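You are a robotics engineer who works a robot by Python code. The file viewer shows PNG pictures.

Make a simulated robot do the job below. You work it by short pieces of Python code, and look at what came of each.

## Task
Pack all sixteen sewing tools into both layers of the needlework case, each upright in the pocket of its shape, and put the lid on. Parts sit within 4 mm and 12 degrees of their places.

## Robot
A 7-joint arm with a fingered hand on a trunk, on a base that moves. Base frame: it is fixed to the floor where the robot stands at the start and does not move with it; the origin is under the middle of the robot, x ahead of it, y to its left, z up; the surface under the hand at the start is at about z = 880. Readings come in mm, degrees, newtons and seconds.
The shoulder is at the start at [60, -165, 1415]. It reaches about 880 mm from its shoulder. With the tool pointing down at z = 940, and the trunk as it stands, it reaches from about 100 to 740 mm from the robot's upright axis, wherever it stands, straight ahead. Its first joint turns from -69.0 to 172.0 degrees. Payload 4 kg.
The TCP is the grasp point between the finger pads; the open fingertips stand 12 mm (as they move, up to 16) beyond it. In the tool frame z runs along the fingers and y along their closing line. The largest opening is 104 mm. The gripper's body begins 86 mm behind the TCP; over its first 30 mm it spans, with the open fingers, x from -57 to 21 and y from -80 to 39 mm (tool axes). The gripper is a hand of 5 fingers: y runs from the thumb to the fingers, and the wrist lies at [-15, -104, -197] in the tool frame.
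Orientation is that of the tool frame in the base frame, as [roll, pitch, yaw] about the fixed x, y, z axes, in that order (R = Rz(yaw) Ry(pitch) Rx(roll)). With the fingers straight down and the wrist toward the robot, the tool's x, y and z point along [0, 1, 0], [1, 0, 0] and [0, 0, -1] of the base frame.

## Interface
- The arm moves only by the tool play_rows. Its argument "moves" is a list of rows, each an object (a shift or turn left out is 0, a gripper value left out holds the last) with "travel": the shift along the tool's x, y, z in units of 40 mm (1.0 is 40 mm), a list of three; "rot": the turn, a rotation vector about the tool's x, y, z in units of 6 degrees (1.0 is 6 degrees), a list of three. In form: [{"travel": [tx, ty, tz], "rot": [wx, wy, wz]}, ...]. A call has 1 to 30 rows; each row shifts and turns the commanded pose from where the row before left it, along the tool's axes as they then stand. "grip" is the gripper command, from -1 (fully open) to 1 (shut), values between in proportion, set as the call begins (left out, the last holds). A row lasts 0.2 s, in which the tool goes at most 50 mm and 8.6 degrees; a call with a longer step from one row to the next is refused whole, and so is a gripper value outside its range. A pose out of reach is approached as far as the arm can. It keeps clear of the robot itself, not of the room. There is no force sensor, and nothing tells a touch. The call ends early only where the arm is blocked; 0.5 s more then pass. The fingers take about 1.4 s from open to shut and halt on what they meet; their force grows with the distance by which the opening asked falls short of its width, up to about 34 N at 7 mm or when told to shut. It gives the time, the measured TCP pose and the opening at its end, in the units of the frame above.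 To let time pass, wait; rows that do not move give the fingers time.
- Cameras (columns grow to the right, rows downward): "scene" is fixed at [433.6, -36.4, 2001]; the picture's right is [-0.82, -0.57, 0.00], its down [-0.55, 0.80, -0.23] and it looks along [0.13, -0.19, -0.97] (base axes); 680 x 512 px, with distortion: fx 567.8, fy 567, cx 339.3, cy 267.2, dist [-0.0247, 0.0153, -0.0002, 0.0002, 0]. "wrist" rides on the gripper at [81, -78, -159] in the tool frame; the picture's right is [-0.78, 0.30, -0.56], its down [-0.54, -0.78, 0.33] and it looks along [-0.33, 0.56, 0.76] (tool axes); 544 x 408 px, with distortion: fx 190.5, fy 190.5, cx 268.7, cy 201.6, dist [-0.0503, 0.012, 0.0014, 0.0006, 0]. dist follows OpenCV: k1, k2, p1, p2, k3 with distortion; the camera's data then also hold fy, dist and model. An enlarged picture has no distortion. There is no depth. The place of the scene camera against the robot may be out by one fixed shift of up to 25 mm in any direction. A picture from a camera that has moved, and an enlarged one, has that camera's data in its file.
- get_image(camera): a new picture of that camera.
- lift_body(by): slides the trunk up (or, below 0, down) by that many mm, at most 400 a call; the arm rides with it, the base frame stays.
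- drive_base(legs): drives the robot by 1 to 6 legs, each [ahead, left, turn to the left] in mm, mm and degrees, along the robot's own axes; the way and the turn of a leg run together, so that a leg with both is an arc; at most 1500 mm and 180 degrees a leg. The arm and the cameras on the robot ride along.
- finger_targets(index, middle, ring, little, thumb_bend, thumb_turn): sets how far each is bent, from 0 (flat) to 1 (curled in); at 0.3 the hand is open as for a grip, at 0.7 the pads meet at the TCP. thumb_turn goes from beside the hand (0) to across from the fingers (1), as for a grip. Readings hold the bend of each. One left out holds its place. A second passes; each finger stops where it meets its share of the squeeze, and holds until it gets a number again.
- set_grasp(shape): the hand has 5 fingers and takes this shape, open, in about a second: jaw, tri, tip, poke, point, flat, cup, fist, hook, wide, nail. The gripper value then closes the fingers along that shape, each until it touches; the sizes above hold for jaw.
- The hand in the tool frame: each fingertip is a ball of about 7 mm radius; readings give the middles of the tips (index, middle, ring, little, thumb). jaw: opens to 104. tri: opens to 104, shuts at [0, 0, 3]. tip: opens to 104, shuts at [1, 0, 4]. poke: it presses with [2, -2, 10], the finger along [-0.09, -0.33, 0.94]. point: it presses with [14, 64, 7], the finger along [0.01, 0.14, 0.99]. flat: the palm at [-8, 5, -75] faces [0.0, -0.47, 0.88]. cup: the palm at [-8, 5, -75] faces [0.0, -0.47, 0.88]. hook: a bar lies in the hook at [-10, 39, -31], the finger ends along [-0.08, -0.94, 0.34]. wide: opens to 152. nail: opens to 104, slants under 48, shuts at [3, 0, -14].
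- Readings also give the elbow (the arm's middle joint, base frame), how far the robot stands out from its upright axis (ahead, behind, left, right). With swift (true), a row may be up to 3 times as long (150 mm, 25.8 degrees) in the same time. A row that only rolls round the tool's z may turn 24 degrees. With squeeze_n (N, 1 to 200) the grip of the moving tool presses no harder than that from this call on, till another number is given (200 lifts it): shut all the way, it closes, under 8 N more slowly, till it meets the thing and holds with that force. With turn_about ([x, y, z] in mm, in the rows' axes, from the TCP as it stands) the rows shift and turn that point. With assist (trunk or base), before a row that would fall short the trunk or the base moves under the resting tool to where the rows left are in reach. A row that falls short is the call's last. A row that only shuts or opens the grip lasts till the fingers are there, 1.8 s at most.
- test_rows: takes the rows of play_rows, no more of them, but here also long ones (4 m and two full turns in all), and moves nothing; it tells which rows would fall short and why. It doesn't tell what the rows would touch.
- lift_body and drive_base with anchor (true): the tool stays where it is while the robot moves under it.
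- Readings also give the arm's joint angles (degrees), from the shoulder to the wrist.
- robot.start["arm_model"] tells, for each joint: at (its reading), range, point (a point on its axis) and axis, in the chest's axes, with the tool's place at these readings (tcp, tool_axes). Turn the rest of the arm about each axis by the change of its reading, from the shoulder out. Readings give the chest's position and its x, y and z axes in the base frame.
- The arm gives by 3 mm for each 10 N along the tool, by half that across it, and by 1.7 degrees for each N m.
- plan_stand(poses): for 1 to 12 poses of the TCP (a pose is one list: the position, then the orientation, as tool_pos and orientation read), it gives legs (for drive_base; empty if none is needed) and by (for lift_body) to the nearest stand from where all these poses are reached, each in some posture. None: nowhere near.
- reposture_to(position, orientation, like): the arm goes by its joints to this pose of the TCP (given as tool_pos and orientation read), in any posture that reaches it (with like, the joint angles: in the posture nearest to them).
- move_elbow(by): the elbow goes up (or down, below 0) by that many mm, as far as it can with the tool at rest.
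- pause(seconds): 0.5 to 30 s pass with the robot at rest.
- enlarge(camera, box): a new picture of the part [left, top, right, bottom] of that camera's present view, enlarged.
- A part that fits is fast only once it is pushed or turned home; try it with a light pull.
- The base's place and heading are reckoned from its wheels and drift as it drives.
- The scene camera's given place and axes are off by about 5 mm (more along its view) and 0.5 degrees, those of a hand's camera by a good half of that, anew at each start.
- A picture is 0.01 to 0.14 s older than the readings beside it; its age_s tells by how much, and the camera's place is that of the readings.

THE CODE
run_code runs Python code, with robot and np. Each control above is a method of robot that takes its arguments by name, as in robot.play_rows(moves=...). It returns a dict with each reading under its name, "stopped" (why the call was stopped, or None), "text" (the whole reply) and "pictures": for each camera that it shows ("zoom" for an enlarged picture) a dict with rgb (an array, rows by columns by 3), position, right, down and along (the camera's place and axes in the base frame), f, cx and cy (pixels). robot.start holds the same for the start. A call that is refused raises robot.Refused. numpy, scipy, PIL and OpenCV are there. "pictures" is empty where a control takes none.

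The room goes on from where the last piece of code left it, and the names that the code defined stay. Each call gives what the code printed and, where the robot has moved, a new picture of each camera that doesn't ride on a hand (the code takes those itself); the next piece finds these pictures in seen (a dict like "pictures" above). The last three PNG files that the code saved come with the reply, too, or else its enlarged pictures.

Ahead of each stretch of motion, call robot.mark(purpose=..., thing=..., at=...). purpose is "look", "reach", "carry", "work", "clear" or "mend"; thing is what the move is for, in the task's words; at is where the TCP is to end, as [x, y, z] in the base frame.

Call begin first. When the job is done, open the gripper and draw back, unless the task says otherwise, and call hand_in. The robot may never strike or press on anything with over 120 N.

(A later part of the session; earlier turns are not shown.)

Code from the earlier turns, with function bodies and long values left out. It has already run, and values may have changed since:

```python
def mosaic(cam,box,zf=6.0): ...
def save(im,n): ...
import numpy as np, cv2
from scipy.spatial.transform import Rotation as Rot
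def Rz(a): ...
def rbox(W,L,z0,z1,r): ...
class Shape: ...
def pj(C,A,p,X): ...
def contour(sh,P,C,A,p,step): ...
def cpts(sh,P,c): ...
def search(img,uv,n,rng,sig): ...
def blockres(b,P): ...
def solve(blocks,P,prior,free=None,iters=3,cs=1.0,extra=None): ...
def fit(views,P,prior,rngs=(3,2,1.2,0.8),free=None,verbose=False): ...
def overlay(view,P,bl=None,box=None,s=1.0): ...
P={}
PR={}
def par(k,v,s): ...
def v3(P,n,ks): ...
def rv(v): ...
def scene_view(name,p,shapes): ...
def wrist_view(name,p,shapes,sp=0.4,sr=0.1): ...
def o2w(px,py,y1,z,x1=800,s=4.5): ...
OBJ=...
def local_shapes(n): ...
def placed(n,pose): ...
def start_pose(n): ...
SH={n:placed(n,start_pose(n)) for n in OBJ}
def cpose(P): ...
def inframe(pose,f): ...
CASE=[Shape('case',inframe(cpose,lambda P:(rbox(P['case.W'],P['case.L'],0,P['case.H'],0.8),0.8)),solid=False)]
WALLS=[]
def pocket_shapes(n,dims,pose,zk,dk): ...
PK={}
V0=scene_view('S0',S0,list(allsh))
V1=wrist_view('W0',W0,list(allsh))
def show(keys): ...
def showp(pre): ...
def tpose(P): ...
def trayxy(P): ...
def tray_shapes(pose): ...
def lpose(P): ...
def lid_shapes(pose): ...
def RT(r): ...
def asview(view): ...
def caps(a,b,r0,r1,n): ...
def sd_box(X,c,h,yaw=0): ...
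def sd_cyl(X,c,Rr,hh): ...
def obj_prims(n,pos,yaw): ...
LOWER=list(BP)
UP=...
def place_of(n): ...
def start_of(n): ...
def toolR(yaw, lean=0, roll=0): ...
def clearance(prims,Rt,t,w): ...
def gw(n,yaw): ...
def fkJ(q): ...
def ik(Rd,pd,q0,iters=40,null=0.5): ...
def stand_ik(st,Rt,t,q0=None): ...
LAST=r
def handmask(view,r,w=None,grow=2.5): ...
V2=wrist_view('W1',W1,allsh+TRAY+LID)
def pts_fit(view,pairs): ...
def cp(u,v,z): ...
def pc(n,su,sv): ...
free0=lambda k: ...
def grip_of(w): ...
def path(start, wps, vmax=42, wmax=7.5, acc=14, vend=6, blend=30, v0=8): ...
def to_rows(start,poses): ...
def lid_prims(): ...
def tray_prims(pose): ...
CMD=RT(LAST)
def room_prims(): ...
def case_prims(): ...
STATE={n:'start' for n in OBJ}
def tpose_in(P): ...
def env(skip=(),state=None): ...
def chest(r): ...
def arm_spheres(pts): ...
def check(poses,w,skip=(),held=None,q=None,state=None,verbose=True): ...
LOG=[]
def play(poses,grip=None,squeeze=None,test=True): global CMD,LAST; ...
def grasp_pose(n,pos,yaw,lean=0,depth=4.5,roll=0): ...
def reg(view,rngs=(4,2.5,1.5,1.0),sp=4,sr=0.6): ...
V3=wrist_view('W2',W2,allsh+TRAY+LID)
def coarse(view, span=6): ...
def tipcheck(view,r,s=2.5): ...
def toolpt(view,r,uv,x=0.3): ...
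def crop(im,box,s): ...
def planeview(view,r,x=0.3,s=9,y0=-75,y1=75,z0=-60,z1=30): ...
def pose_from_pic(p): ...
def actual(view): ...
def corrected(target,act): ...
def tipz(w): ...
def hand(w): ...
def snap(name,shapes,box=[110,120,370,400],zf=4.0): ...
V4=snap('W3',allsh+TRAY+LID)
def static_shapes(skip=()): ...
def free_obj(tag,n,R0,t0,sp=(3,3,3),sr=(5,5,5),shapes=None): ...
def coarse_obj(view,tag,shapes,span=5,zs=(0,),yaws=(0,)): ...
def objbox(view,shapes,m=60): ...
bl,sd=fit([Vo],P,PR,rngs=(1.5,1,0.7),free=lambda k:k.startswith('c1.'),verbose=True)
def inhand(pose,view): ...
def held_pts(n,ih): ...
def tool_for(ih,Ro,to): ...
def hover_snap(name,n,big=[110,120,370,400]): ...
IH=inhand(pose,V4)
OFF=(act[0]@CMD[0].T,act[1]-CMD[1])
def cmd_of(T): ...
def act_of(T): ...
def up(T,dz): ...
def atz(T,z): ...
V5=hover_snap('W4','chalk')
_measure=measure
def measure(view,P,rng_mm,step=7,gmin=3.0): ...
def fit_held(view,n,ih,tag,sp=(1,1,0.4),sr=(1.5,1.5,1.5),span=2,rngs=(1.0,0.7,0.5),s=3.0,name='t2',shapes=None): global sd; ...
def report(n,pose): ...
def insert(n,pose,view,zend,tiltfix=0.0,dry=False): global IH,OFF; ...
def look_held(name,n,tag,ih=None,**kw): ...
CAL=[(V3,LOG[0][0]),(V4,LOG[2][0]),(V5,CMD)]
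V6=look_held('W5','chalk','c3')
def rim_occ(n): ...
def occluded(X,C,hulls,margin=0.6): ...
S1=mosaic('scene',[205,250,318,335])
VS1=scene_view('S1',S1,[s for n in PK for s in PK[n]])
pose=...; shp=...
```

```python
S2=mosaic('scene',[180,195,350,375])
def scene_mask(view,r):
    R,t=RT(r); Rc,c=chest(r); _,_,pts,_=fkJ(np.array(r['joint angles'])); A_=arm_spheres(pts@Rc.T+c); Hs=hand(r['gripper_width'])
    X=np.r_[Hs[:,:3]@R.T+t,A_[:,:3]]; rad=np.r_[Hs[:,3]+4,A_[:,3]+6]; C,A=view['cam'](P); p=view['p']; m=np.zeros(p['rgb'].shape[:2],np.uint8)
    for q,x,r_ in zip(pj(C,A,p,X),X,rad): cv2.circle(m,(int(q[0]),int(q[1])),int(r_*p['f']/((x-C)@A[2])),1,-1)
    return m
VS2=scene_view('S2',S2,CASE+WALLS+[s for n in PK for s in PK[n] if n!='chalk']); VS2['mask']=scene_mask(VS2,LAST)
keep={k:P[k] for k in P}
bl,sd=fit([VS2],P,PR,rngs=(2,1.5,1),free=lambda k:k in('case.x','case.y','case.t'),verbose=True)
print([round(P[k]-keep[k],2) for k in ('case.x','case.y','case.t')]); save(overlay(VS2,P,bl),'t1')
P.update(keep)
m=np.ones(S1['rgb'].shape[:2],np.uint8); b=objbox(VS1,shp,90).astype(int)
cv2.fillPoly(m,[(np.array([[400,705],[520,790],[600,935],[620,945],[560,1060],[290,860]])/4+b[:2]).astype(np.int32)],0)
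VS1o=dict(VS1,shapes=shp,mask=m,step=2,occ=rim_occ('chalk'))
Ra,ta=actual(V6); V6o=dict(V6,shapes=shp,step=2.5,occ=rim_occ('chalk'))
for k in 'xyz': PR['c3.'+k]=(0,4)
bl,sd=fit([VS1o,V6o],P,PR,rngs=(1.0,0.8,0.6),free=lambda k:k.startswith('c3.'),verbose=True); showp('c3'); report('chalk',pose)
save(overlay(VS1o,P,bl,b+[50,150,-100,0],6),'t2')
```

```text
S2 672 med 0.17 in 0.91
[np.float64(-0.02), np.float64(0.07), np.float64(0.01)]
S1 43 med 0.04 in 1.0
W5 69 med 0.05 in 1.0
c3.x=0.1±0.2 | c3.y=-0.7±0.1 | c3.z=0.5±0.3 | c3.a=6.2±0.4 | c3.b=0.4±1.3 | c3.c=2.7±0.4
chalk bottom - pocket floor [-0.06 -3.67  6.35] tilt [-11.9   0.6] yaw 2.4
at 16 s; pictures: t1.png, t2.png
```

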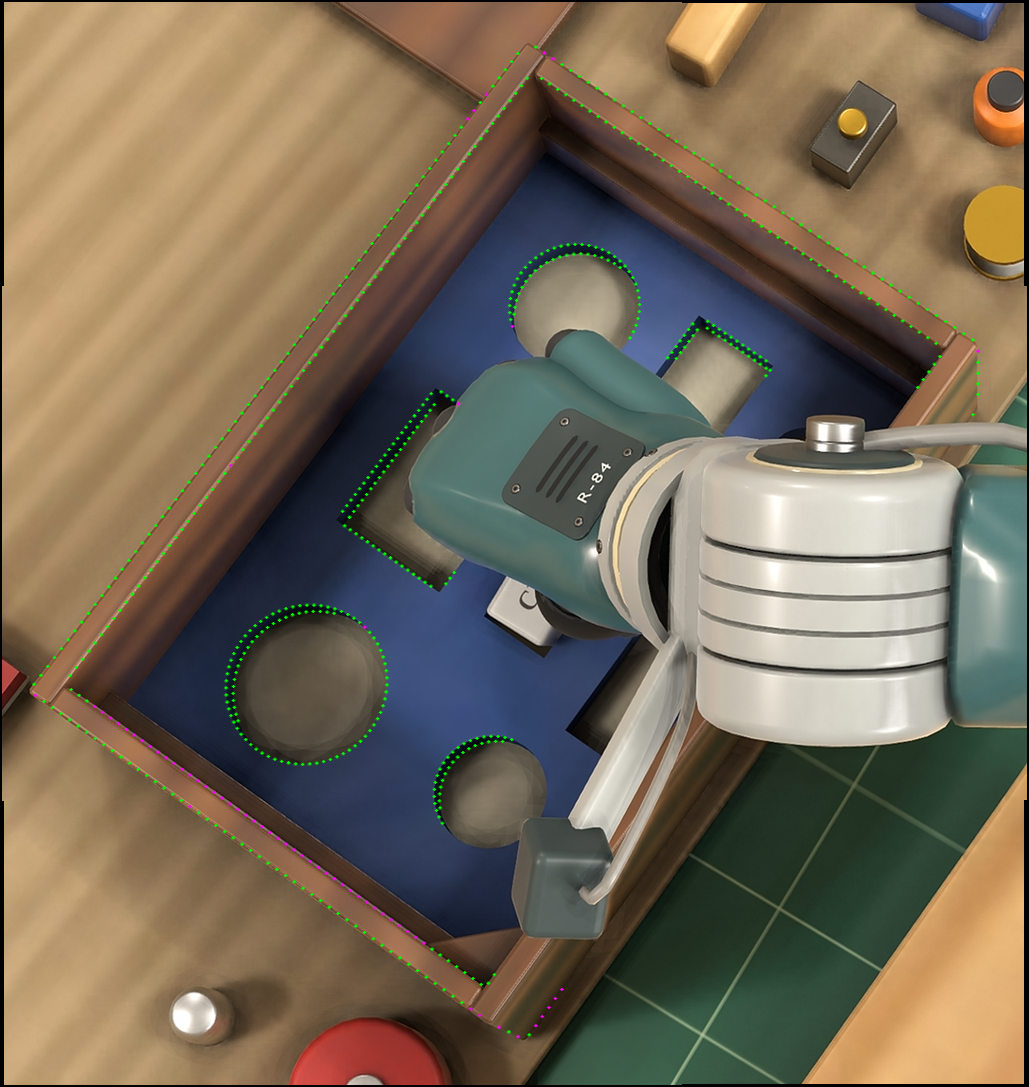

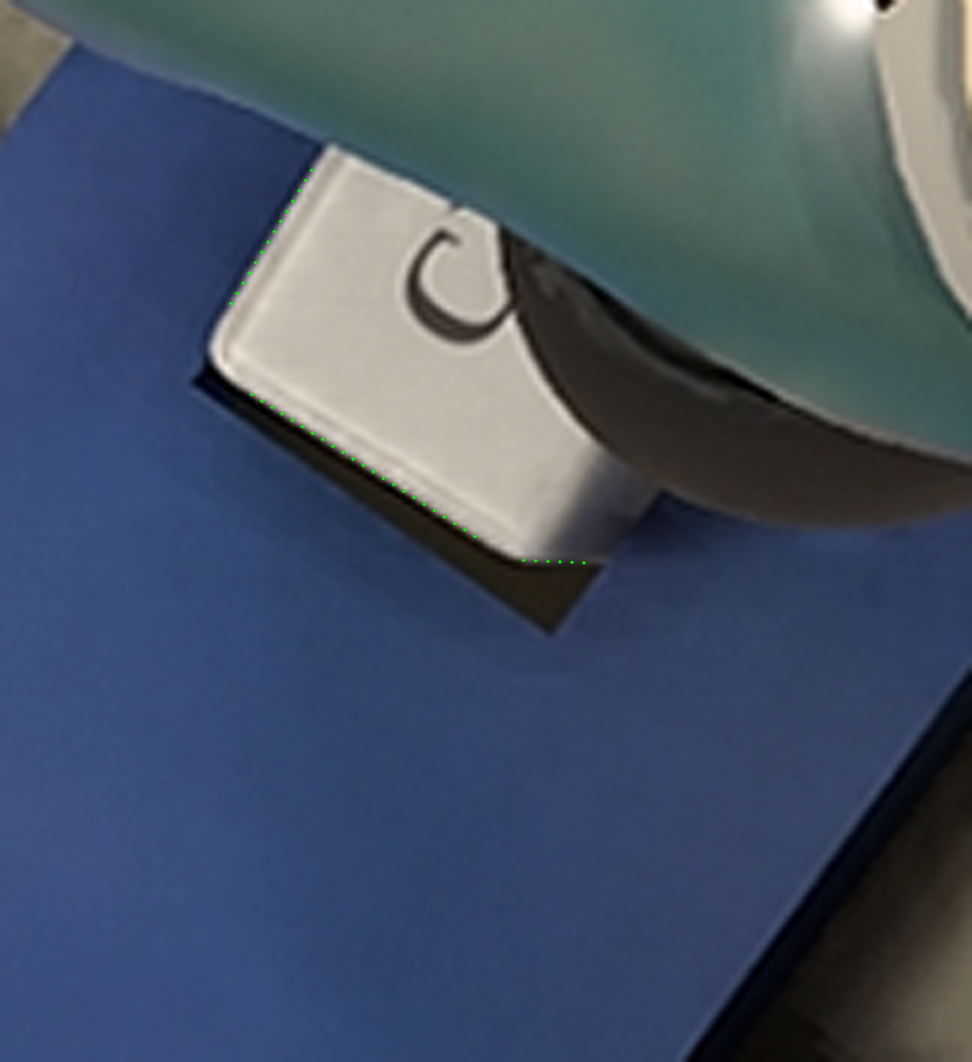

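```python
IH=inhand(pose,V6); Ro,to=pose(P)
OFF=(actual(V5)[0]@LOG[3][0][0].T,actual(V5)[1]-LOG[3][0][1]); print(OFF[1])
pl=place_of('chalk'); Rk=Rz(P['case.t'])
steps=[(-11.9,1.6,-3.0,7.3),(-11.9,0.3,-1.0,7.4),(-11.9,0,-0.8,7.2),(-8,0,-0.5,6.8),(-4,0,-0.2,6.2),(0,0,0,5.6),(0,0,0,5.0)]
poses=[cmd_of(tool_for(IH,Rk@Rz(yw)@rv([a,0,0]),pl+[0,y,z])) for a,yw,y,z in steps]
check([act_of(p) for p in poses],22)
robot.mark(purpose='mend',thing='chalk',at=act_of(poses[-1])[1].round().tolist())
play(poses)
V7=look_held('W6','chalk','c4'); V7['hocc']=rim_occ('chalk')
pose,shp=fit_held(V7,'chalk',IH,'c4',sp=(1,1,1),sr=(4,2,2),rngs=(1.5,1,0.7,0.5)); report('chalk',pose)
```

```text
[-3.330776    0.80699814  0.38349546]
n=7 hand (np.float64(17.4), 'board', 6) arm (80, 'sewbox', 6) held  jmargin 35 ikerr 0.0 q [-22.  12.  35. 106.   9. -56.  40.] elbow [ 270. -336. 1104.]
t 17.9 stop None pos [ 657.1 -121.3  918.3] err [-1.9 -0.3  0.5] [-0.12 -0.08 -0.04] w 18.5 tips [-0.3, 17.0, 3.8] [0.4, -14.0, 2.2]
   q [-22.9, 12.7, 34.2, 107.1, 8.4, -56.2, 41.5] elbow [271.2, -342.5, 1103.5] chest [84.9, -174.5, 1415.3]
W6 887 med 0.26 in 0.88
W6 [-1.64 -0.66 -0.99  0.07 -0.05  0.01]
actual [ 654.95 -121.29  918.09] minus cmd [-4.08 -0.28  0.34] [-0.16 -0.1   0.2 ]
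coarse [6.49 1.2  0.4  0.   0.  ]
W6 50 med 0.03 in 1.0
c4.x=0.2±0.5 | c4.y=0.8±0.2 | c4.z=-0.0±0.9 | c4.a=7.2±1.2 | c4.b=-0.4±1.8 | c4.c=-1.5±0.8
chalk bottom - pocket floor [-0.36  1.13  5.05] tilt [ 7.  -0.8] yaw -1.6
at 18 s; pictures: scene, t1.png, t2.png
```

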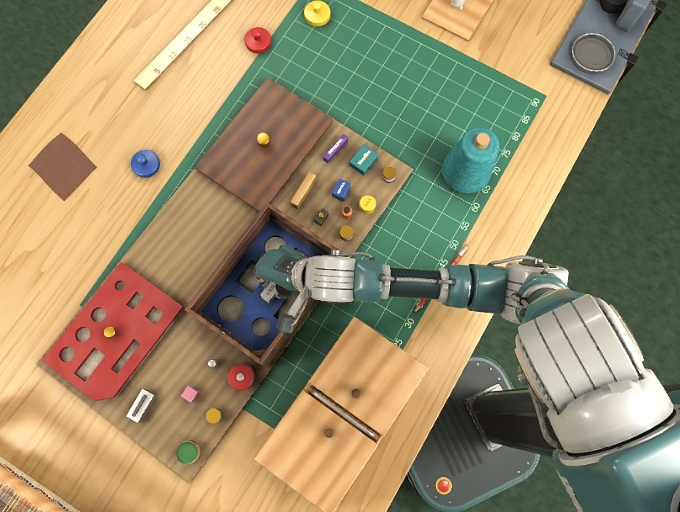

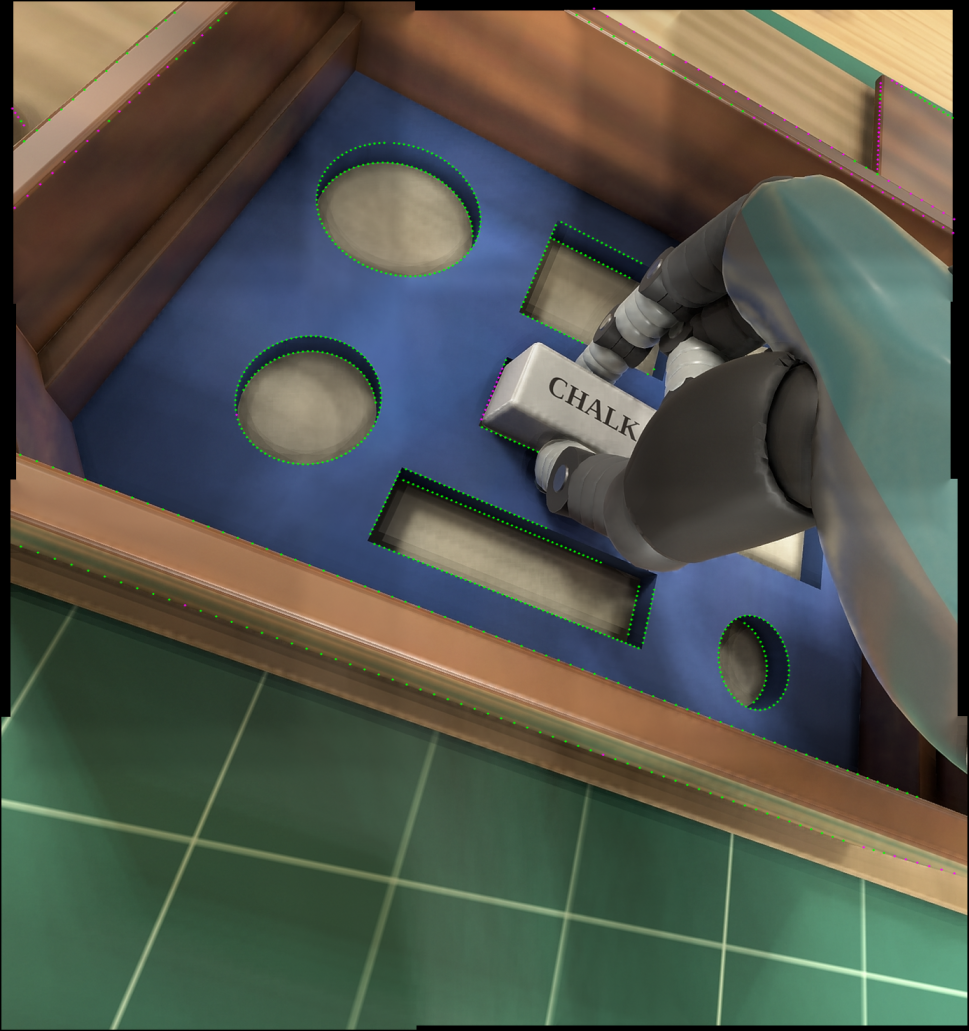

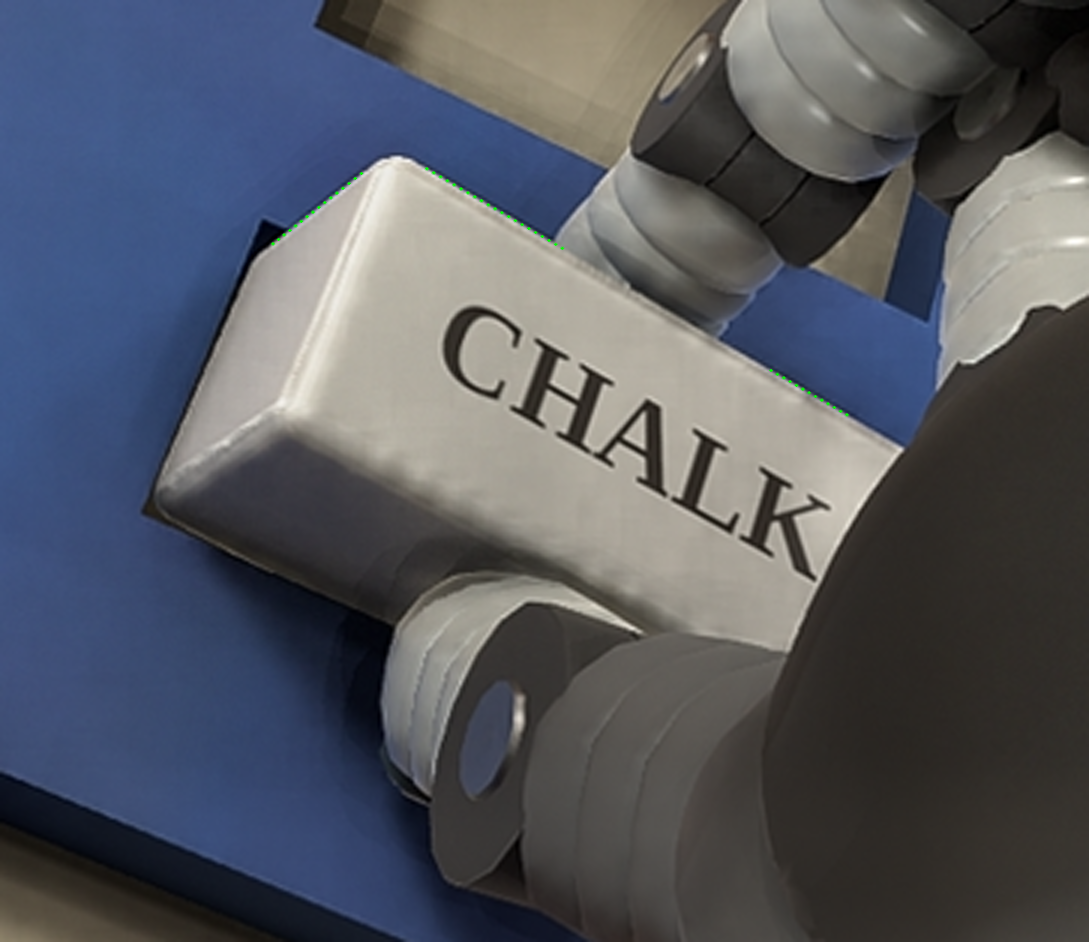

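```python
robot.mark(purpose='clear',thing='chalk',at=act_of(CMD)[1].round().tolist())
play([CMD],grip=grip_of(31),test=False); STATE['chalk']='placed'
def verify(n,name,tag):
    v=snap(name,[s for s in static_shapes([n])],[110,120,370,400],4.0); R0_=Rz(P['case.t'])
    pose,shp=free_obj(tag,n,R0_,place_of(n),(1.5,1.5,3),(4,4,3)); v['occ']=shp
    coarse(v,4); reg(v,(1.5,1,0.8)); a=actual(v)
    Vo=dict(v,shapes=shp,step=2.5,occ=rim_occ(n)); coarse_obj(Vo,tag,shp,1.6)
    bl,sd=fit([Vo],P,PR,rngs=(1.2,0.8,0.5),free=lambda k:k.startswith(tag+'.'),verbose=True); report(n,pose)
    save(overlay(Vo,P,bl,objbox(Vo,shp,110),3),'t1'); return v
V8=verify('chalk','W7','c5')
def gripH(n): return {'bottle':23.5,'btn':18.5,'white':18.7,'green':19.3}.get(n,P[n+'.H'])
def gpose(n,pos,yaw,lean=0,depth=6.5,roll=0,H=None):
    # the pads touch at tool z = 9
    R=toolR(yaw,lean,roll); return R,np.array(pos)+[0,0,(gripH(n) if H is None else H)-depth]-R@[0.3,0,9]
def options(n,state,yaws,leans=(0,10,20,-10,-20,-30),extra=7,place=True,rolls=(0,)):
    st=dict(state); st[n]='held'; pr=[p for p in env(state=st) if p[0]!='board']; out={}
    for yaw in yaws:
        for lean in leans:
            for ro in rolls:
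                w=gw(n,yaw)
                T=gpose(n,place_of(n)+[0,0,1] if place else start_of(n),yaw+(P['case.t'] if place else P.get(n+'.t',0)),lean,depth=5,roll=ro)
                out[(yaw,lean,ro)]=min((clearance(pr,T[0],T[1]+[0,0,dz],w+extra) for dz in (0,15,35)),key=lambda c:c[0])
    return out
st=dict(STATE)
for n in ['hooks','bar','needles','green','tape','wax','bottle']:
    yaws=range(-60,241,10) if OBJ[n][1]=='cyl' else (0,90,180)
    o=options(n,st,yaws); good=sorted(o.items(),key=lambda kv:-min(kv[1][0],9)+abs(kv[0][1])*0.04)[:9]
    print(n,'place:',' '.join(f"{k[0]}/{k[1]}:{v[0]:.0f}{v[1][:4]}" for k,v in good))
    if OBJ[n][1]=='box':
        o=options(n,st,yaws,place=False,extra=14); print('    pick:',' '.join(f"{k[0]}/{k[1]}:{o[k][0]:.0f}{o[k][1][:4]}" for k,v in good))
    st[n]='placed'
```

```text
t 19.4 stop None pos [ 657.  -121.   918.4] err [-2.   0.   0.6] [-0.12  0.02  0.08] w 32.7 tips [0.4, 22.6, 3.8] [0.3, -23.6, 3.3]
   q [-22.9, 12.7, 34.2, 107.2, 8.4, -56.2, 41.5] elbow [271.2, -342.5, 1103.5] chest [84.9, -174.4, 1415.3]
W7 706 med 0.29 in 0.92
W7 [-1.65 -0.59 -1.06  0.11 -0.01 -0.  ]
W7 62 med 0.14 in 0.84
chalk bottom - pocket floor [-0.07 -1.19 -0.49] tilt [-3.7 -0.8] yaw -2.0
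hooks place: 90/-20:10wall 90/-30:21wall 90/-10:-1wall 0/0:-4wall 0/10:-4wall 0/-10:-4wall 0/-20:-4wall 180/0:-6wall 0/-30:-4ledg
    pick: 90/-20:9wax 90/-30:9wax 90/-10:9wax 0/0:14bott 0/10:13bott 0/-10:15bott 0/-20:15bott 180/0:14bott 0/-30:15bott
bar place: 180/0:10wall 180/10:20wall 180/20:17chal 0/-30:9wall 180/-10:-1wall 0/-20:-1wall 0/-10:-8wall 0/0:-9wall 180/-20:-10wall
    pick: 180/0:17wall 180/10:17wall 180/20:17wall 0/-30:16wall 180/-10:17wall 0/-20:16wall 0/-10:16wall 0/0:16wall 180/-20:17wall
needles place: 0/0:20wall 0/10:20chal 0/20:13chal 180/-30:19wall 0/-10:8wall 180/-20:8wall 180/-10:-3wall 0/-20:-5wall 90/0:-7wall
    pick: 0/0:33spB 0/10:25spB 0/20:17spB 180/-30:-27cone 0/-10:41spB 180/-20:-13cone 180/-10:15cone 0/-20:41bodk 90/0:7spB
green place: -40/20:6hook -40/10:5ledg -50/10:4wall 140/-20:4wall 150/-30:4ledg 150/-20:3ledg -30/20:3ledg -50/20:3hook 230/0:2wall
tape place: 230/-30:9ledg 50/20:8ledg 230/-20:8wall 50/10:7wall 240/-20:6wall 60/20:6wall 240/-30:6wall 220/-20:4ledg 220/-30:4ledg
wax place: 200/0:6ledg -60/-10:6bar 120/10:6wall 210/0:5corn 110/20:6wall 120/20:6bar 190/0:5ledg 190/-10:5ledg 200/10:5wall
bottle place: 210/20:7wall 200/20:6bar 20/-30:4bar 10/-30:4ledg 30/-30:4hook 200/10:2wall 210/10:1wall 190/20:2wall 40/-30:1hook
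at 19 s; pictures: scene, t1.png
```

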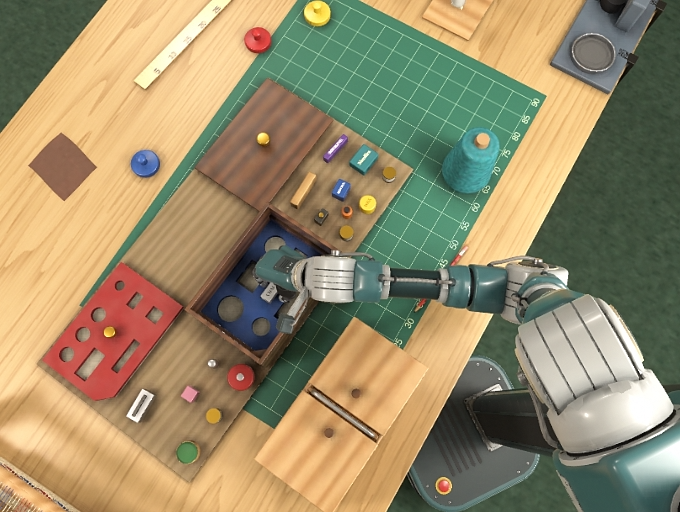

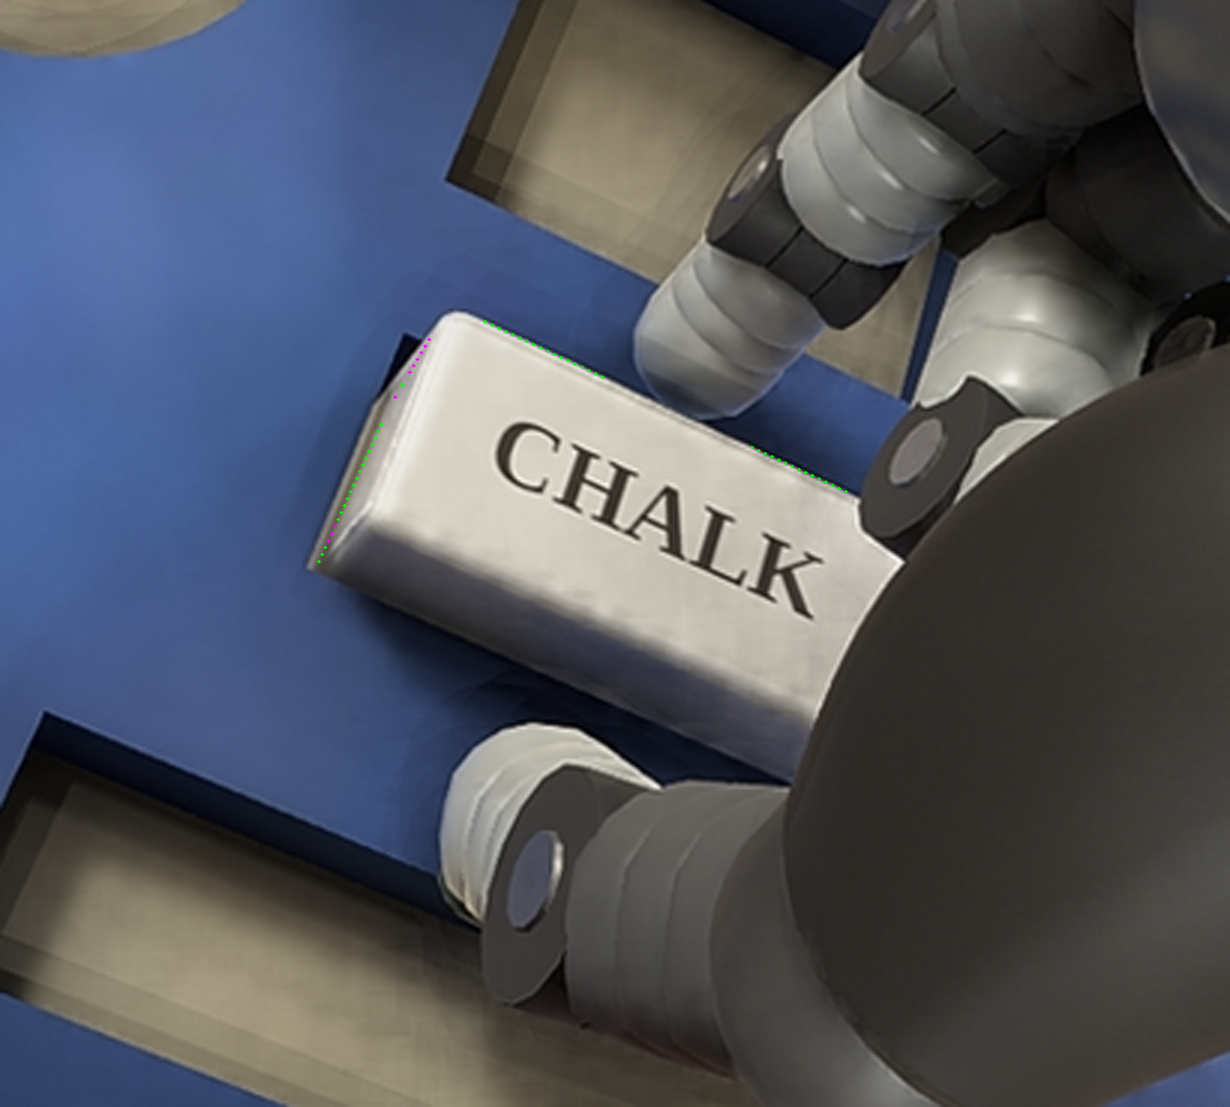

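```python
CAL=[c for c in CAL if c[0]['name']!='W5']
def offmodel():
    # registered pose minus commanded pose = a + R b + small field, by Gaussian-process regression
    D=[(actual(v),c) for v,c in CAL]
    def feat(R,t): return np.c_[np.eye(3)*5,R*2.5]
    def kern(A,B):
        d=np.linalg.norm(A[1]-B[1])/220; a=np.degrees(Rot.from_matrix(A[0].T@B[0]).magnitude())/50
        return feat(*A)@feat(*B).T+np.eye(3)*0.9**2*np.exp(-0.5*(d*d+a*a))
    K=np.block([[kern(a[1],b[1]) for b in D] for a in D])+np.eye(3*len(D))*0.3**2
    al=np.linalg.solve(K,np.concatenate([a[1]-c[1] for a,c in D]))
    b=sum(feat(*c)[:,3:].T@al[3*i:3*i+3] for i,(a,c) in enumerate(D))*2.5
    rots=np.array([np.degrees(Rot.from_matrix(a[0]@c[0].T).as_rotvec()) for a,c in D])
    def f(T):
        w=np.array([np.exp(-0.5*((np.linalg.norm(T[1]-c[1])/220)**2+(np.degrees(Rot.from_matrix(T[0].T@c[0]).magnitude())/50)**2))+0.02 for a,c in D])
        return rv(w@rots/(w.sum()+0.3)),np.hstack([kern(T,c) for a,c in D])@al
    return f,b
def cmdp(T):
    f,b=offmodel(); Ro,o=f(T); return Ro.T@T[0],T[1]-o
def actp(poses):
    f,b=offmodel(); out=[]
    for T in poses: Ro,o=f(T); out.append((Ro@T[0],T[1]+o))
    return out
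PINCH=np.array([0.5,2.5,9.0])
def gpose(n,pos,yaw,lean=0,depth=6.5,roll=0,H=None):
    R=toolR(yaw,lean,roll); return R,np.array(pos)+[0,0,(gripH(n) if H is None else H)-depth]-R@PINCH
NV=[10]
def vname(): NV[0]+=1; return 'W%d'%NV[0]
def look(skip=(),occ=(),box=[110,120,370,400],zf=4.0,keep=True,s=0.8):
    v=snap(vname(),static_shapes(skip),box,zf); v['occ']=list(occ)+placed_occ(skip)
    Rp,tp=actp([CMD])[0]; n=v['name']; Rr,tr=actual(v)
    for k,x in zip('xyz',(tp-tr)*0.7): P[n+'.'+k]=x
    c=coarse(v,4); bl=reg(v,(1.5,1,0.8)); a=actual(v)
    print('actual',a[1].round(2),'minus predicted',(a[1]-tp).round(2),'minus cmd',(a[1]-CMD[1]).round(2),np.degrees(Rot.from_matrix(a[0]@CMD[0].T).as_rotvec()).round(2))
    if keep: CAL.append((v,CMD))
    save(cv2.resize(overlay(v,P,bl),None,fx=s,fy=s,interpolation=cv2.INTER_AREA),'t1'); return v
def placed_occ(skip=()):
    out=[]
    for n in OBJ:
        if STATE[n]=='placed' and n not in skip and (STATE['tray']=='start')==(n in LOWER):
            out+=placed(n,lambda P,n=n:(Rz(P['case.t']),place_of(n)))
    return out
def to_hover(n,G,w,hz=30,top=1005,blend=45,setgrip=True,dry=False,via=(),rise=None):
    a=actp([CMD])[0]; H=up(G,hz)
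    wps=[(CMD[0],CMD[1]+[0,0,top-a[1][2]] + (0 if rise is None else np.array(rise)))]+[cmdp(v) for v in via]+[cmdp(atz(H,top)),cmdp(H)]
    poses=path(CMD,wps,blend=blend)
    res=check(actp(poses),w if setgrip else LAST['gripper_width'])
    if dry: print(robot.test_rows(moves=to_rows(CMD,poses[:30]))['text'][:400]); return poses
    assert res[0][0]>2 and res[1][0]>8
    robot.mark(purpose='reach',thing=NAMES[n],at=G[1].round().tolist())
    play(poses,grip=grip_of(w) if setgrip else None)
NAMES=dict(chalk='chalk',hooks='box of hooks',needles='needle case',green='pin cushion',tape='tape measure',bar='wooden case',wax='wax',bottle='small bottle',white='snips',btn='small black tool',pink='pink block',bodkins='bodkins',thimble='thimble',spA='spool',spB='spool',spC='spool',tray='upper tray',lid='lid')
G=gpose('hooks',start_of('hooks'),90+P['hooks.t'],-24,depth=6)
print(G[1]); _=to_hover('hooks',G,42,dry=True)
to_hover('hooks',G,42)
V=look()
print(offmodel()[1])
```

```text
[ 669.86934633 -366.39072268  911.41089141]
n=14 hand (np.float64(8.4), 'chalk', 0) arm (93, 'sewbox', 0) held  jmargin 25 ikerr 0.0 q [-35.  13.  52. 105.   5. -58.   9.] elbow [ 248. -402. 1140.]
every row is in reach
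fingertips at the last pose, as now bent (base frame): [[695.0, -366.0, 937.0], [666.0, -357.0, 988.0], [665.0, -368.0, 1004.0], [665.0, -376.0, 1013.0], [648.0, -372.0, 938.0]]
n=14 hand (np.float64(8.4), 'chalk', 0) arm (93, 'sewbox', 0) held  jmargin 25 ikerr 0.0 q [-35.  13.  52. 105.   5. -58.   9.] elbow [ 248. -402. 1140.]
t 22.6 stop None pos [ 672.4 -368.4  941.2] err [-0.8 -0.3  0.4] [ 0.49 -0.08  0.11] w 41.3 tips [0.2, 28.1, 4.3] [-0.4, -28.8, 3.6]
   q [-44.9, 21.5, 45.0, 105.5, 6.3, -56.2, 25.0] elbow [267.2, -448.4, 1185.3] chest [83.6, -175.0, 1413.8]
W11 686 med 0.24 in 0.89
W11 [-3.05  0.93 -0.56 -0.1   0.23 -0.07]
actual [ 668.89 -367.15  941.51] minus predicted [-0.98 -0.75  0.1 ] minus cmd [-4.34  1.    0.66] [0.36 0.06 0.17]
[-0.29757244 -0.39897694 -2.33683266]
at 23 s; pictures: scene, t1.png
```

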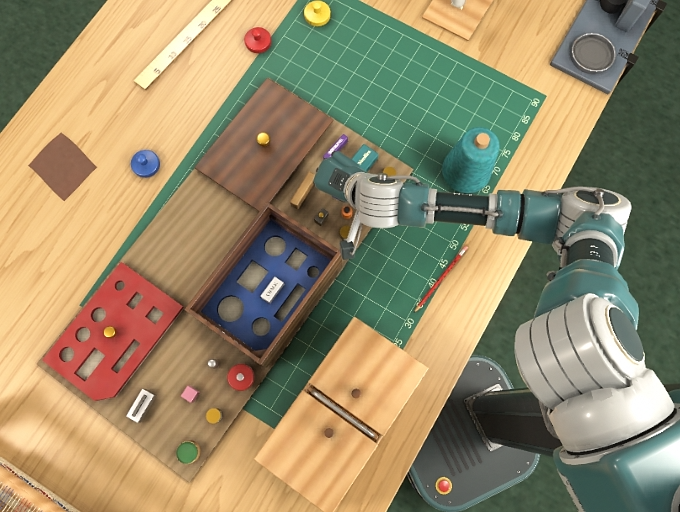

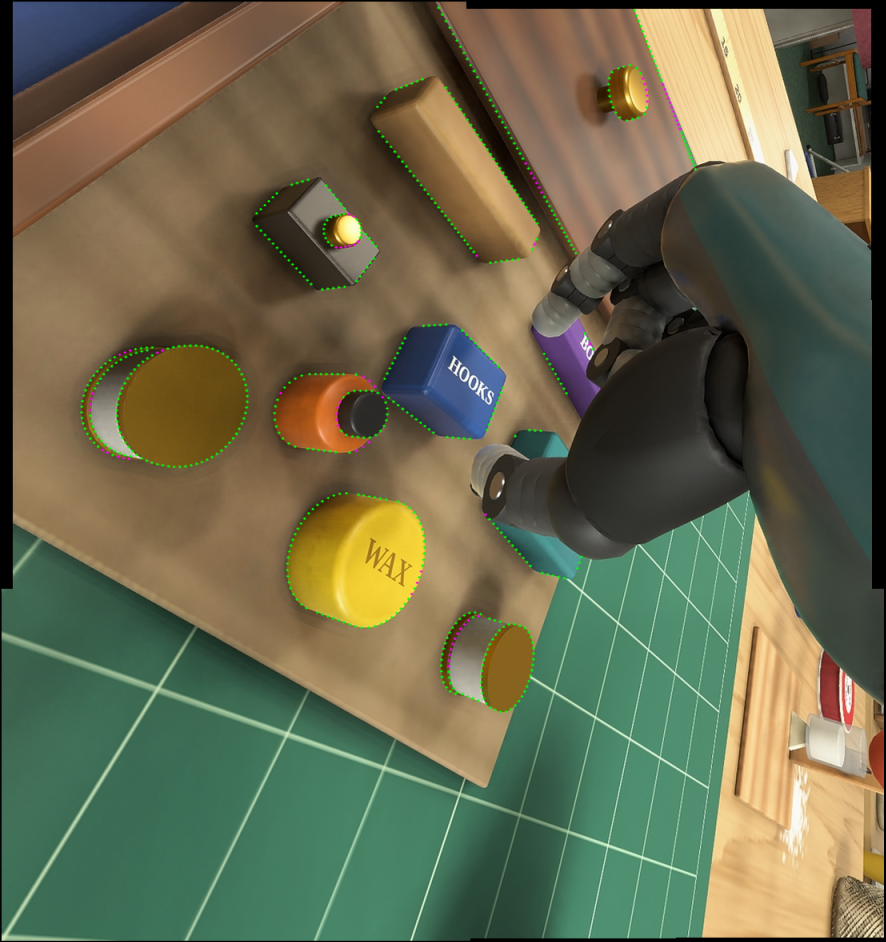

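```python
def refit(views,rngs=(1.0,0.7)):
    global sd
    for v in views:
        if v['name'].startswith('W') and v['name']!='W0':
            for k in 'xyz': PR[v['name']+'.'+k]=(0,3)
            for k in 'abc': PR[v['name']+'.'+k]=(0,0.25)
    fixed=('case.x','case.y','case.t','zb')
    bl,sd=fit(views,P,PR,rngs=rngs,free=lambda k:not k.startswith('HE.') and k not in fixed and not (k[0]=='c' and k[1].isdigit()),verbose=True)
VIEWS=[V0,V1,V2,V3,V4,V5,V]
V5['shapes']=[s for s in V5['shapes'] if s.name not in('pchalk','pbchalk')]
refit(VIEWS)
for n in ['case','blue','hooks','phooks','needles','bar','wax','bottle','btn','bt','bodkins','spA','spB','lid','lk']: showp(n)
def descend_close(n,G,view,squeeze=10,w=None):
    tgt=corrected(G,actual(view)); poses=path(CMD,[tgt],vmax=14,vend=4)
    res=check([(T[0],T[1]+actual(view)[1]-CMD[1]) for T in poses],LAST['gripper_width'] if w is None else w,skip=[n]); assert res[0][0]>1
    play(poses,grip=None if w is None else grip_of(w))
    play([CMD],grip=1,squeeze=squeeze,test=False); STATE[n]='held'
NT=[10]
def tname(): NT[0]+=1; return 'c%d'%NT[0]
def look_grip(n,span=4.4):
    global IH
    R0_,t0_=start_pose(n)(P); v=look([n],occ=SH[n],zf=5.0,s=0.6); v['occ']=placed_occ()
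    Ra,ta=actual(v); ih=(Ra.T@R0_,Ra.T@(t0_-ta)); v['hocc']=[s for s in v['shapes'] if s.solid]
    pose,shp=fit_held(v,n,ih,tname(),sp=(3,3,0.7),sr=(2,2,4),span=span,rngs=(1.5,1,0.7,0.5))
    IH=inhand(pose,v); Ro,to=pose(P); print('in hand: bottom',IH[1].round(1),'centre at pad height',(IH[1]+IH[0][:,2]*(gripH(n)-6)).round(1),'tilt',np.degrees([-Ro[1,2],Ro[0,2]]).round(1),'dz',round(to[2]-P['zb'],1))
    return v,pose
G=gpose('hooks',start_of('hooks'),90+P['hooks.t'],-24,depth=6)
descend_close('hooks',G,V)
V,pose=look_grip('hooks')
```

```text
S0 3485 med 0.13 in 0.94
W0 1174 med 0.22 in 0.9
W1 2553 med 0.14 in 0.91
W2 1824 med 0.1 in 0.94
W3 964 med 0.12 in 0.97
W4 894 med 0.15 in 0.92
W11 686 med 0.19 in 0.92
case.x=670.0 | case.y=-118.6 | case.t=0.7 | case.W=176.3±0.2 | case.L=256.0±0.3 | case.H=81.5±0.1 | case.w=7.8±0.0
blue.z=16.9±0.1 | blue.d=11.0±0.1
hooks.x=672.9±0.1 | hooks.y=-369.1±0.3 | hooks.W=27.9±0.1 | hooks.H=23.9±0.3 | hooks.t=8.7±0.3 | hooks.L=35.8±0.2 | hooks.r=2.9±0.3
phooks.u=-11.1±0.1 | phooks.v=-77.9±0.1 | phooks.W=30.5±0.1 | phooks.L=38.5±0.1
needles.x=673.9±0.1 | needles.y=-452.3±0.4 | needles.W=39.8±0.2 | needles.H=21.6±0.3 | needles.t=-1.2±0.3 | needles.L=52.0±0.2 | needles.r=2.5±0.3
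bar.x=735.7±0.1 | bar.y=-323.2±0.2 | bar.W=17.9±0.2 | bar.H=25.6±0.2 | bar.t=5.7±0.1 | bar.L=78.0±0.2 | bar.r=2.8±0.3
wax.x=610.8±0.1 | wax.y=-374.6±0.3 | wax.W=33.9±0.1 | wax.H=23.1±0.3 | wax.r=1.5±0.3
bottle.x=635.3±0.1 | bottle.y=-336.5±0.2 | bottle.W=22.0±0.1 | bottle.H=23.6±0.3 | bottle.r=2.1±0.3
btn.x=672.0±0.1 | btn.y=-298.8±0.2 | btn.W=15.9±0.2 | btn.H=18.4±0.2 | btn.t=1.9±0.4 | btn.L=29.9±0.2 | btn.r=1.0±0.3
bt.W=9.5±0.2 | bt.H=23.6±0.3
bodkins.x=736.7±0.2 | bodkins.y=-438.4±0.4 | bodkins.W=13.6±0.2 | bodkins.H=20.4±0.4 | bodkins.t=-4.3±0.2 | bodkins.L=68.0±0.2 | bodkins.r=3.3±0.3
spA.x=609.9±0.1 | spA.y=-299.6±0.2 | spA.W=26.9±0.1 | spA.H=22.2±0.2 | spA.r=0.0
spB.x=611.8±0.1 | spB.y=-454.9±0.4 | spB.W=26.8±0.1 | spB.H=22.1±0.2 | spB.r=0.0
lid.x=866.1±0.2 | lid.y=-361.9±0.3 | lid.t=0.8±0.0 | lid.W=174.5±0.3 | lid.L=255.4±0.3 | lid.H=13.1±0.2 | lid.h=2.7±0.2
lk.W=27.7±0.2 | lk.H=34.0±0.3 | lk.h=10.6±0.3 | lk.u=-0.0±0.2 | lk.v=0.4±0.2
n=3 hand (np.float64(6.4), 'wax', 2) arm (99, 'wall', 2) held  jmargin 24 ikerr 0.0 q [-39.  18.  45. 100.   3. -53.  20.] elbow [ 261. -424. 1156.]
t 24.4 stop None pos [ 673.4 -366.7  911.6] err [-0.8  0.7  0.8] [ 0.18 -0.07  0.09] w 41.3 tips [0.2, 28.1, 4.3] [-0.4, -28.8, 3.6]
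   q [-41.8, 20.7, 42.4, 100.7, 2.8, -53.2, 25.5] elbow [271.2, -437.9, 1173.1] chest [83.6, -174.9, 1413.8]
t 26.1 stop None pos [ 673.4 -367.   912.1] err [-0.8  0.4  1.3] [ 0.18 -0.07  0.09] w 24.4 tips [-0.6, 16.7, 4.5] [0.4, -21.4, 3.0]
   q [-41.9, 20.7, 42.5, 100.8, 2.8, -53.2, 25.5] elbow [271.2, -437.9, 1173.1] chest [83.6, -175.0, 1413.8]
W12 803 med 0.29 in 0.88
W12 [-1.54 -0.08  0.57 -0.07  0.14 -0.16]
actual [ 670.35 -365.5   911.89] minus predicted [0.3  0.75 0.47] minus cmd [-3.84  1.86  1.11] [0.1  0.18 0.11]
coarse [ 7.33 -1.6  -0.4   0.    0.  ]
W12 81 med 0.08 in 0.96
c11.x=-1.7±0.3 | c11.y=-0.6±0.4 | c11.z=-0.0±0.4 | c11.a=0.2±0.8 | c11.b=-0.1±0.6 | c11.c=0.4±0.5
in hand: bottom [ 7.2  0.4 26.1] centre at pad height [-0.2  0.3  9.9] tilt [ 0.2 -0.1] dz -0.0
at 26 s; pictures: scene, t1.png, t2.png
```

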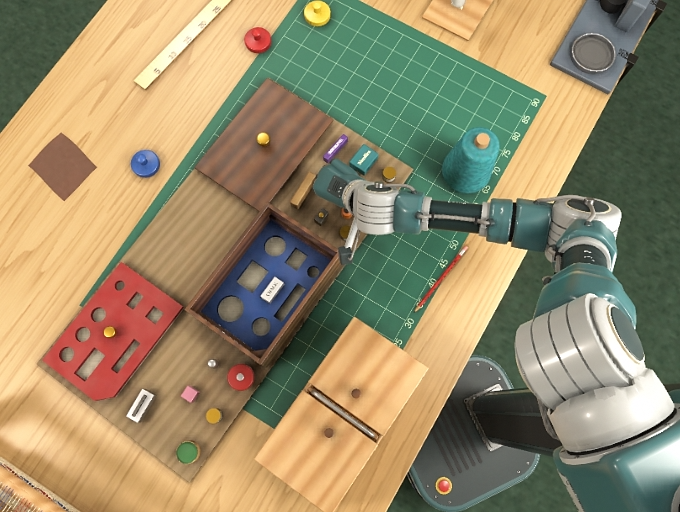

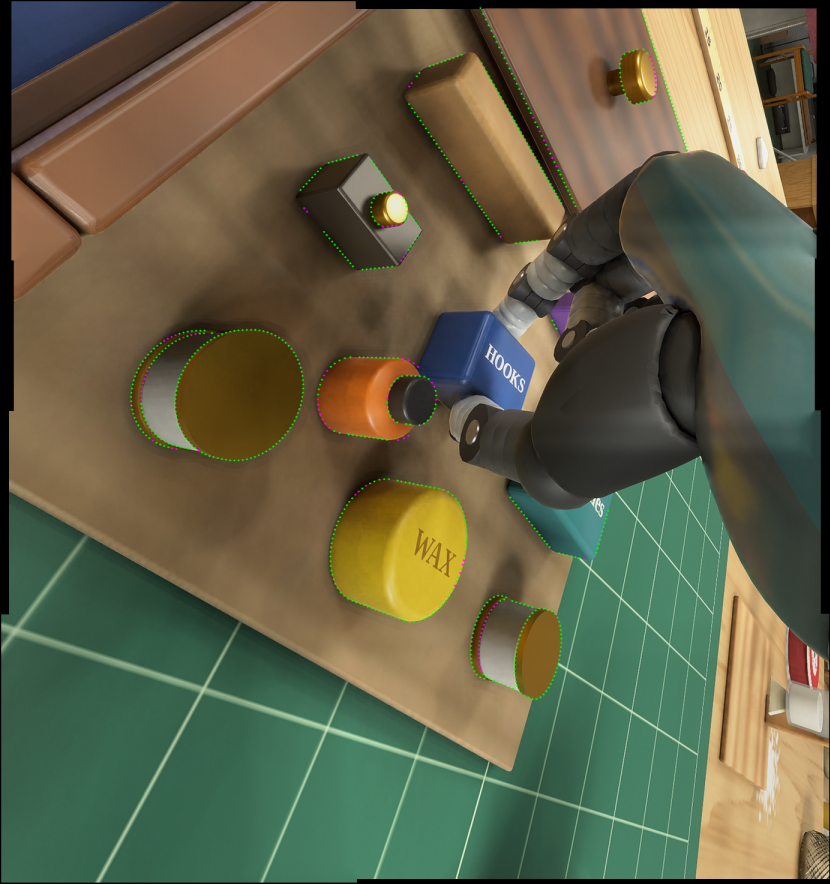

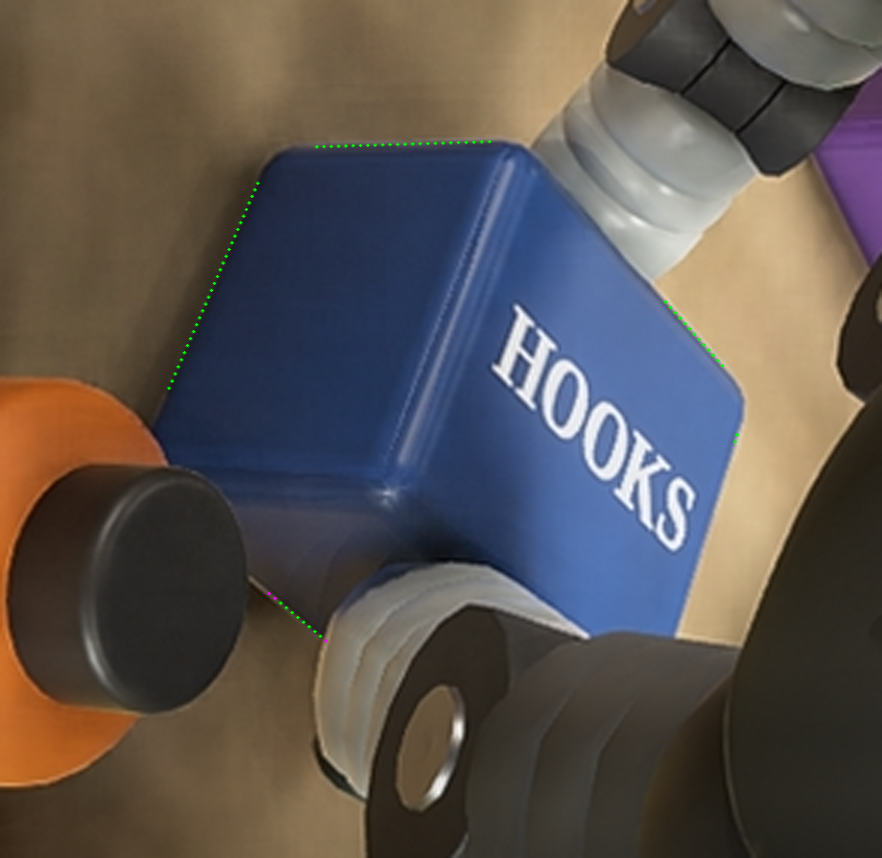

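```python
def pdepth(n): return P['blue.d'] if n in LOWER else P['tray.d']
def pyaw(n): return P['case.t'] if n in LOWER else P['trin.t']
def carry(n,view,pose,yaw=None,hov=4,top=None,blend=45,dry=False,via=(),lift_shift=(0,0,0),enter_shift=(0,0,0)):
    Ro,to=pose(P); a=actual(view)
    if OBJ[n][1]=='box':
        y0=np.degrees(np.arctan2(Ro[1,0],Ro[0,0])); dy=(pyaw(n)-y0+90)%180-90
        if OBJ[n][2][0]==OBJ[n][2][1] and yaw is not None: dy+=yaw
    else:
        y0=np.degrees(np.arctan2(a[0][1,0],a[0][0,0])); dy=yaw-y0
    ax=np.cross(Ro[:,2],[0,0,1]); Rn=Rz(dy)@Rot.from_rotvec(ax*(1 if np.linalg.norm(ax)>0.03 else 0)).as_matrix()@Ro
    Th=tool_for(IH,Rn,place_of(n)+[0,0,pdepth(n)+hov])
    if top is None: top=P['zb']+P['case.H']+26+(a[1][2]-to[2])
    wps=[(CMD[0],CMD[1]+[0,0,top-a[1][2]]+np.array(lift_shift))]+[cmdp(v) for v in via]+[cmdp((Th[0],atz(Th,top)[1]+enter_shift)),cmdp(Th)]
    poses=path(CMD,wps,blend=blend,vend=4)
    res=check(actp(poses),gw(n,0) if OBJ[n][1]=='cyl' else LAST['gripper_width']+3,held=held_pts(n,IH))
    if dry: print(robot.test_rows(moves=to_rows(CMD,poses[:30]))['text'][:400]); return
    assert res[0][0]>1.5 and res[1][0]>8 and res[2][0]>3
    robot.mark(purpose='carry',thing=NAMES[n],at=(Th[1]-[0,0,hov+pdepth(n)-1]).round().tolist())
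    play(poses)
def look_over(n,inside=False,sr=(2,2,2),**kw):
    Ra,ta=actp([CMD])[0]; v=look([n],occ=placed(n,lambda P,R=Ra@IH[0],t=Ra@IH[1]+ta:(R,t)),zf=5.0,s=0.6,keep=not inside); v['occ']=placed_occ()
    v['hocc']=(rim_occ(n) if inside else [])+WALLS+placed_occ()
    pose,shp=fit_held(v,n,IH,tname(),sp=(1.5,1.5,0.5 if not inside else 1.0),sr=sr,span=3,rngs=(1.5,1,0.7,0.5),**kw); report(n,pose)
    return v,pose
carry('hooks',V,pose)
V,pose=look_over('hooks')
```

```text
n=12 hand (np.float64(17.7), 'wax', 0) arm (86, 'sewbox', 11) held (np.float64(15.3), 'bottle', 0) jmargin 23 ikerr 0.0 q [-16.  14.  29. 106. -19. -80.  30.] elbow [ 297. -314. 1095.]
t 29.0 stop None pos [ 661.1 -191.6  932. ] err [-2.1  2.7 -0.2] [ 0.1  -0.09 -0.05] w 24.4 tips [-0.6, 16.7, 4.5] [0.4, -21.4, 3.0]
   q [-22.2, 25.6, 20.9, 106.5, -11.9, -83.4, 43.3] elbow [339.5, -359.7, 1128.3] chest [85.5, -173.1, 1415.6]
W13 783 med 0.12 in 0.99
W13 [-2.65  1.72  0.4  -0.08  0.18 -0.06]
actual [ 659.08 -190.36  933.34] minus predicted [-0.51  2.13  0.56] minus cmd [-4.11  3.92  1.15] [0.07 0.12 0.02]
coarse [ 7.85 -0.2  -0.2   0.    0.  ]
W13 104 med 0.3 in 0.94
c12.x=0.0±0.2 | c12.y=-0.0±0.3 | c12.z=-0.2±0.3 | c12.a=-0.9±0.8 | c12.b=-0.3±0.6 | c12.c=0.4±0.5
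hooks bottom - pocket floor [-0.47  1.94 15.38] tilt [-0.6 -0.4] yaw 0.3
at 29 s; pictures: scene, t1.png, t2.png
```

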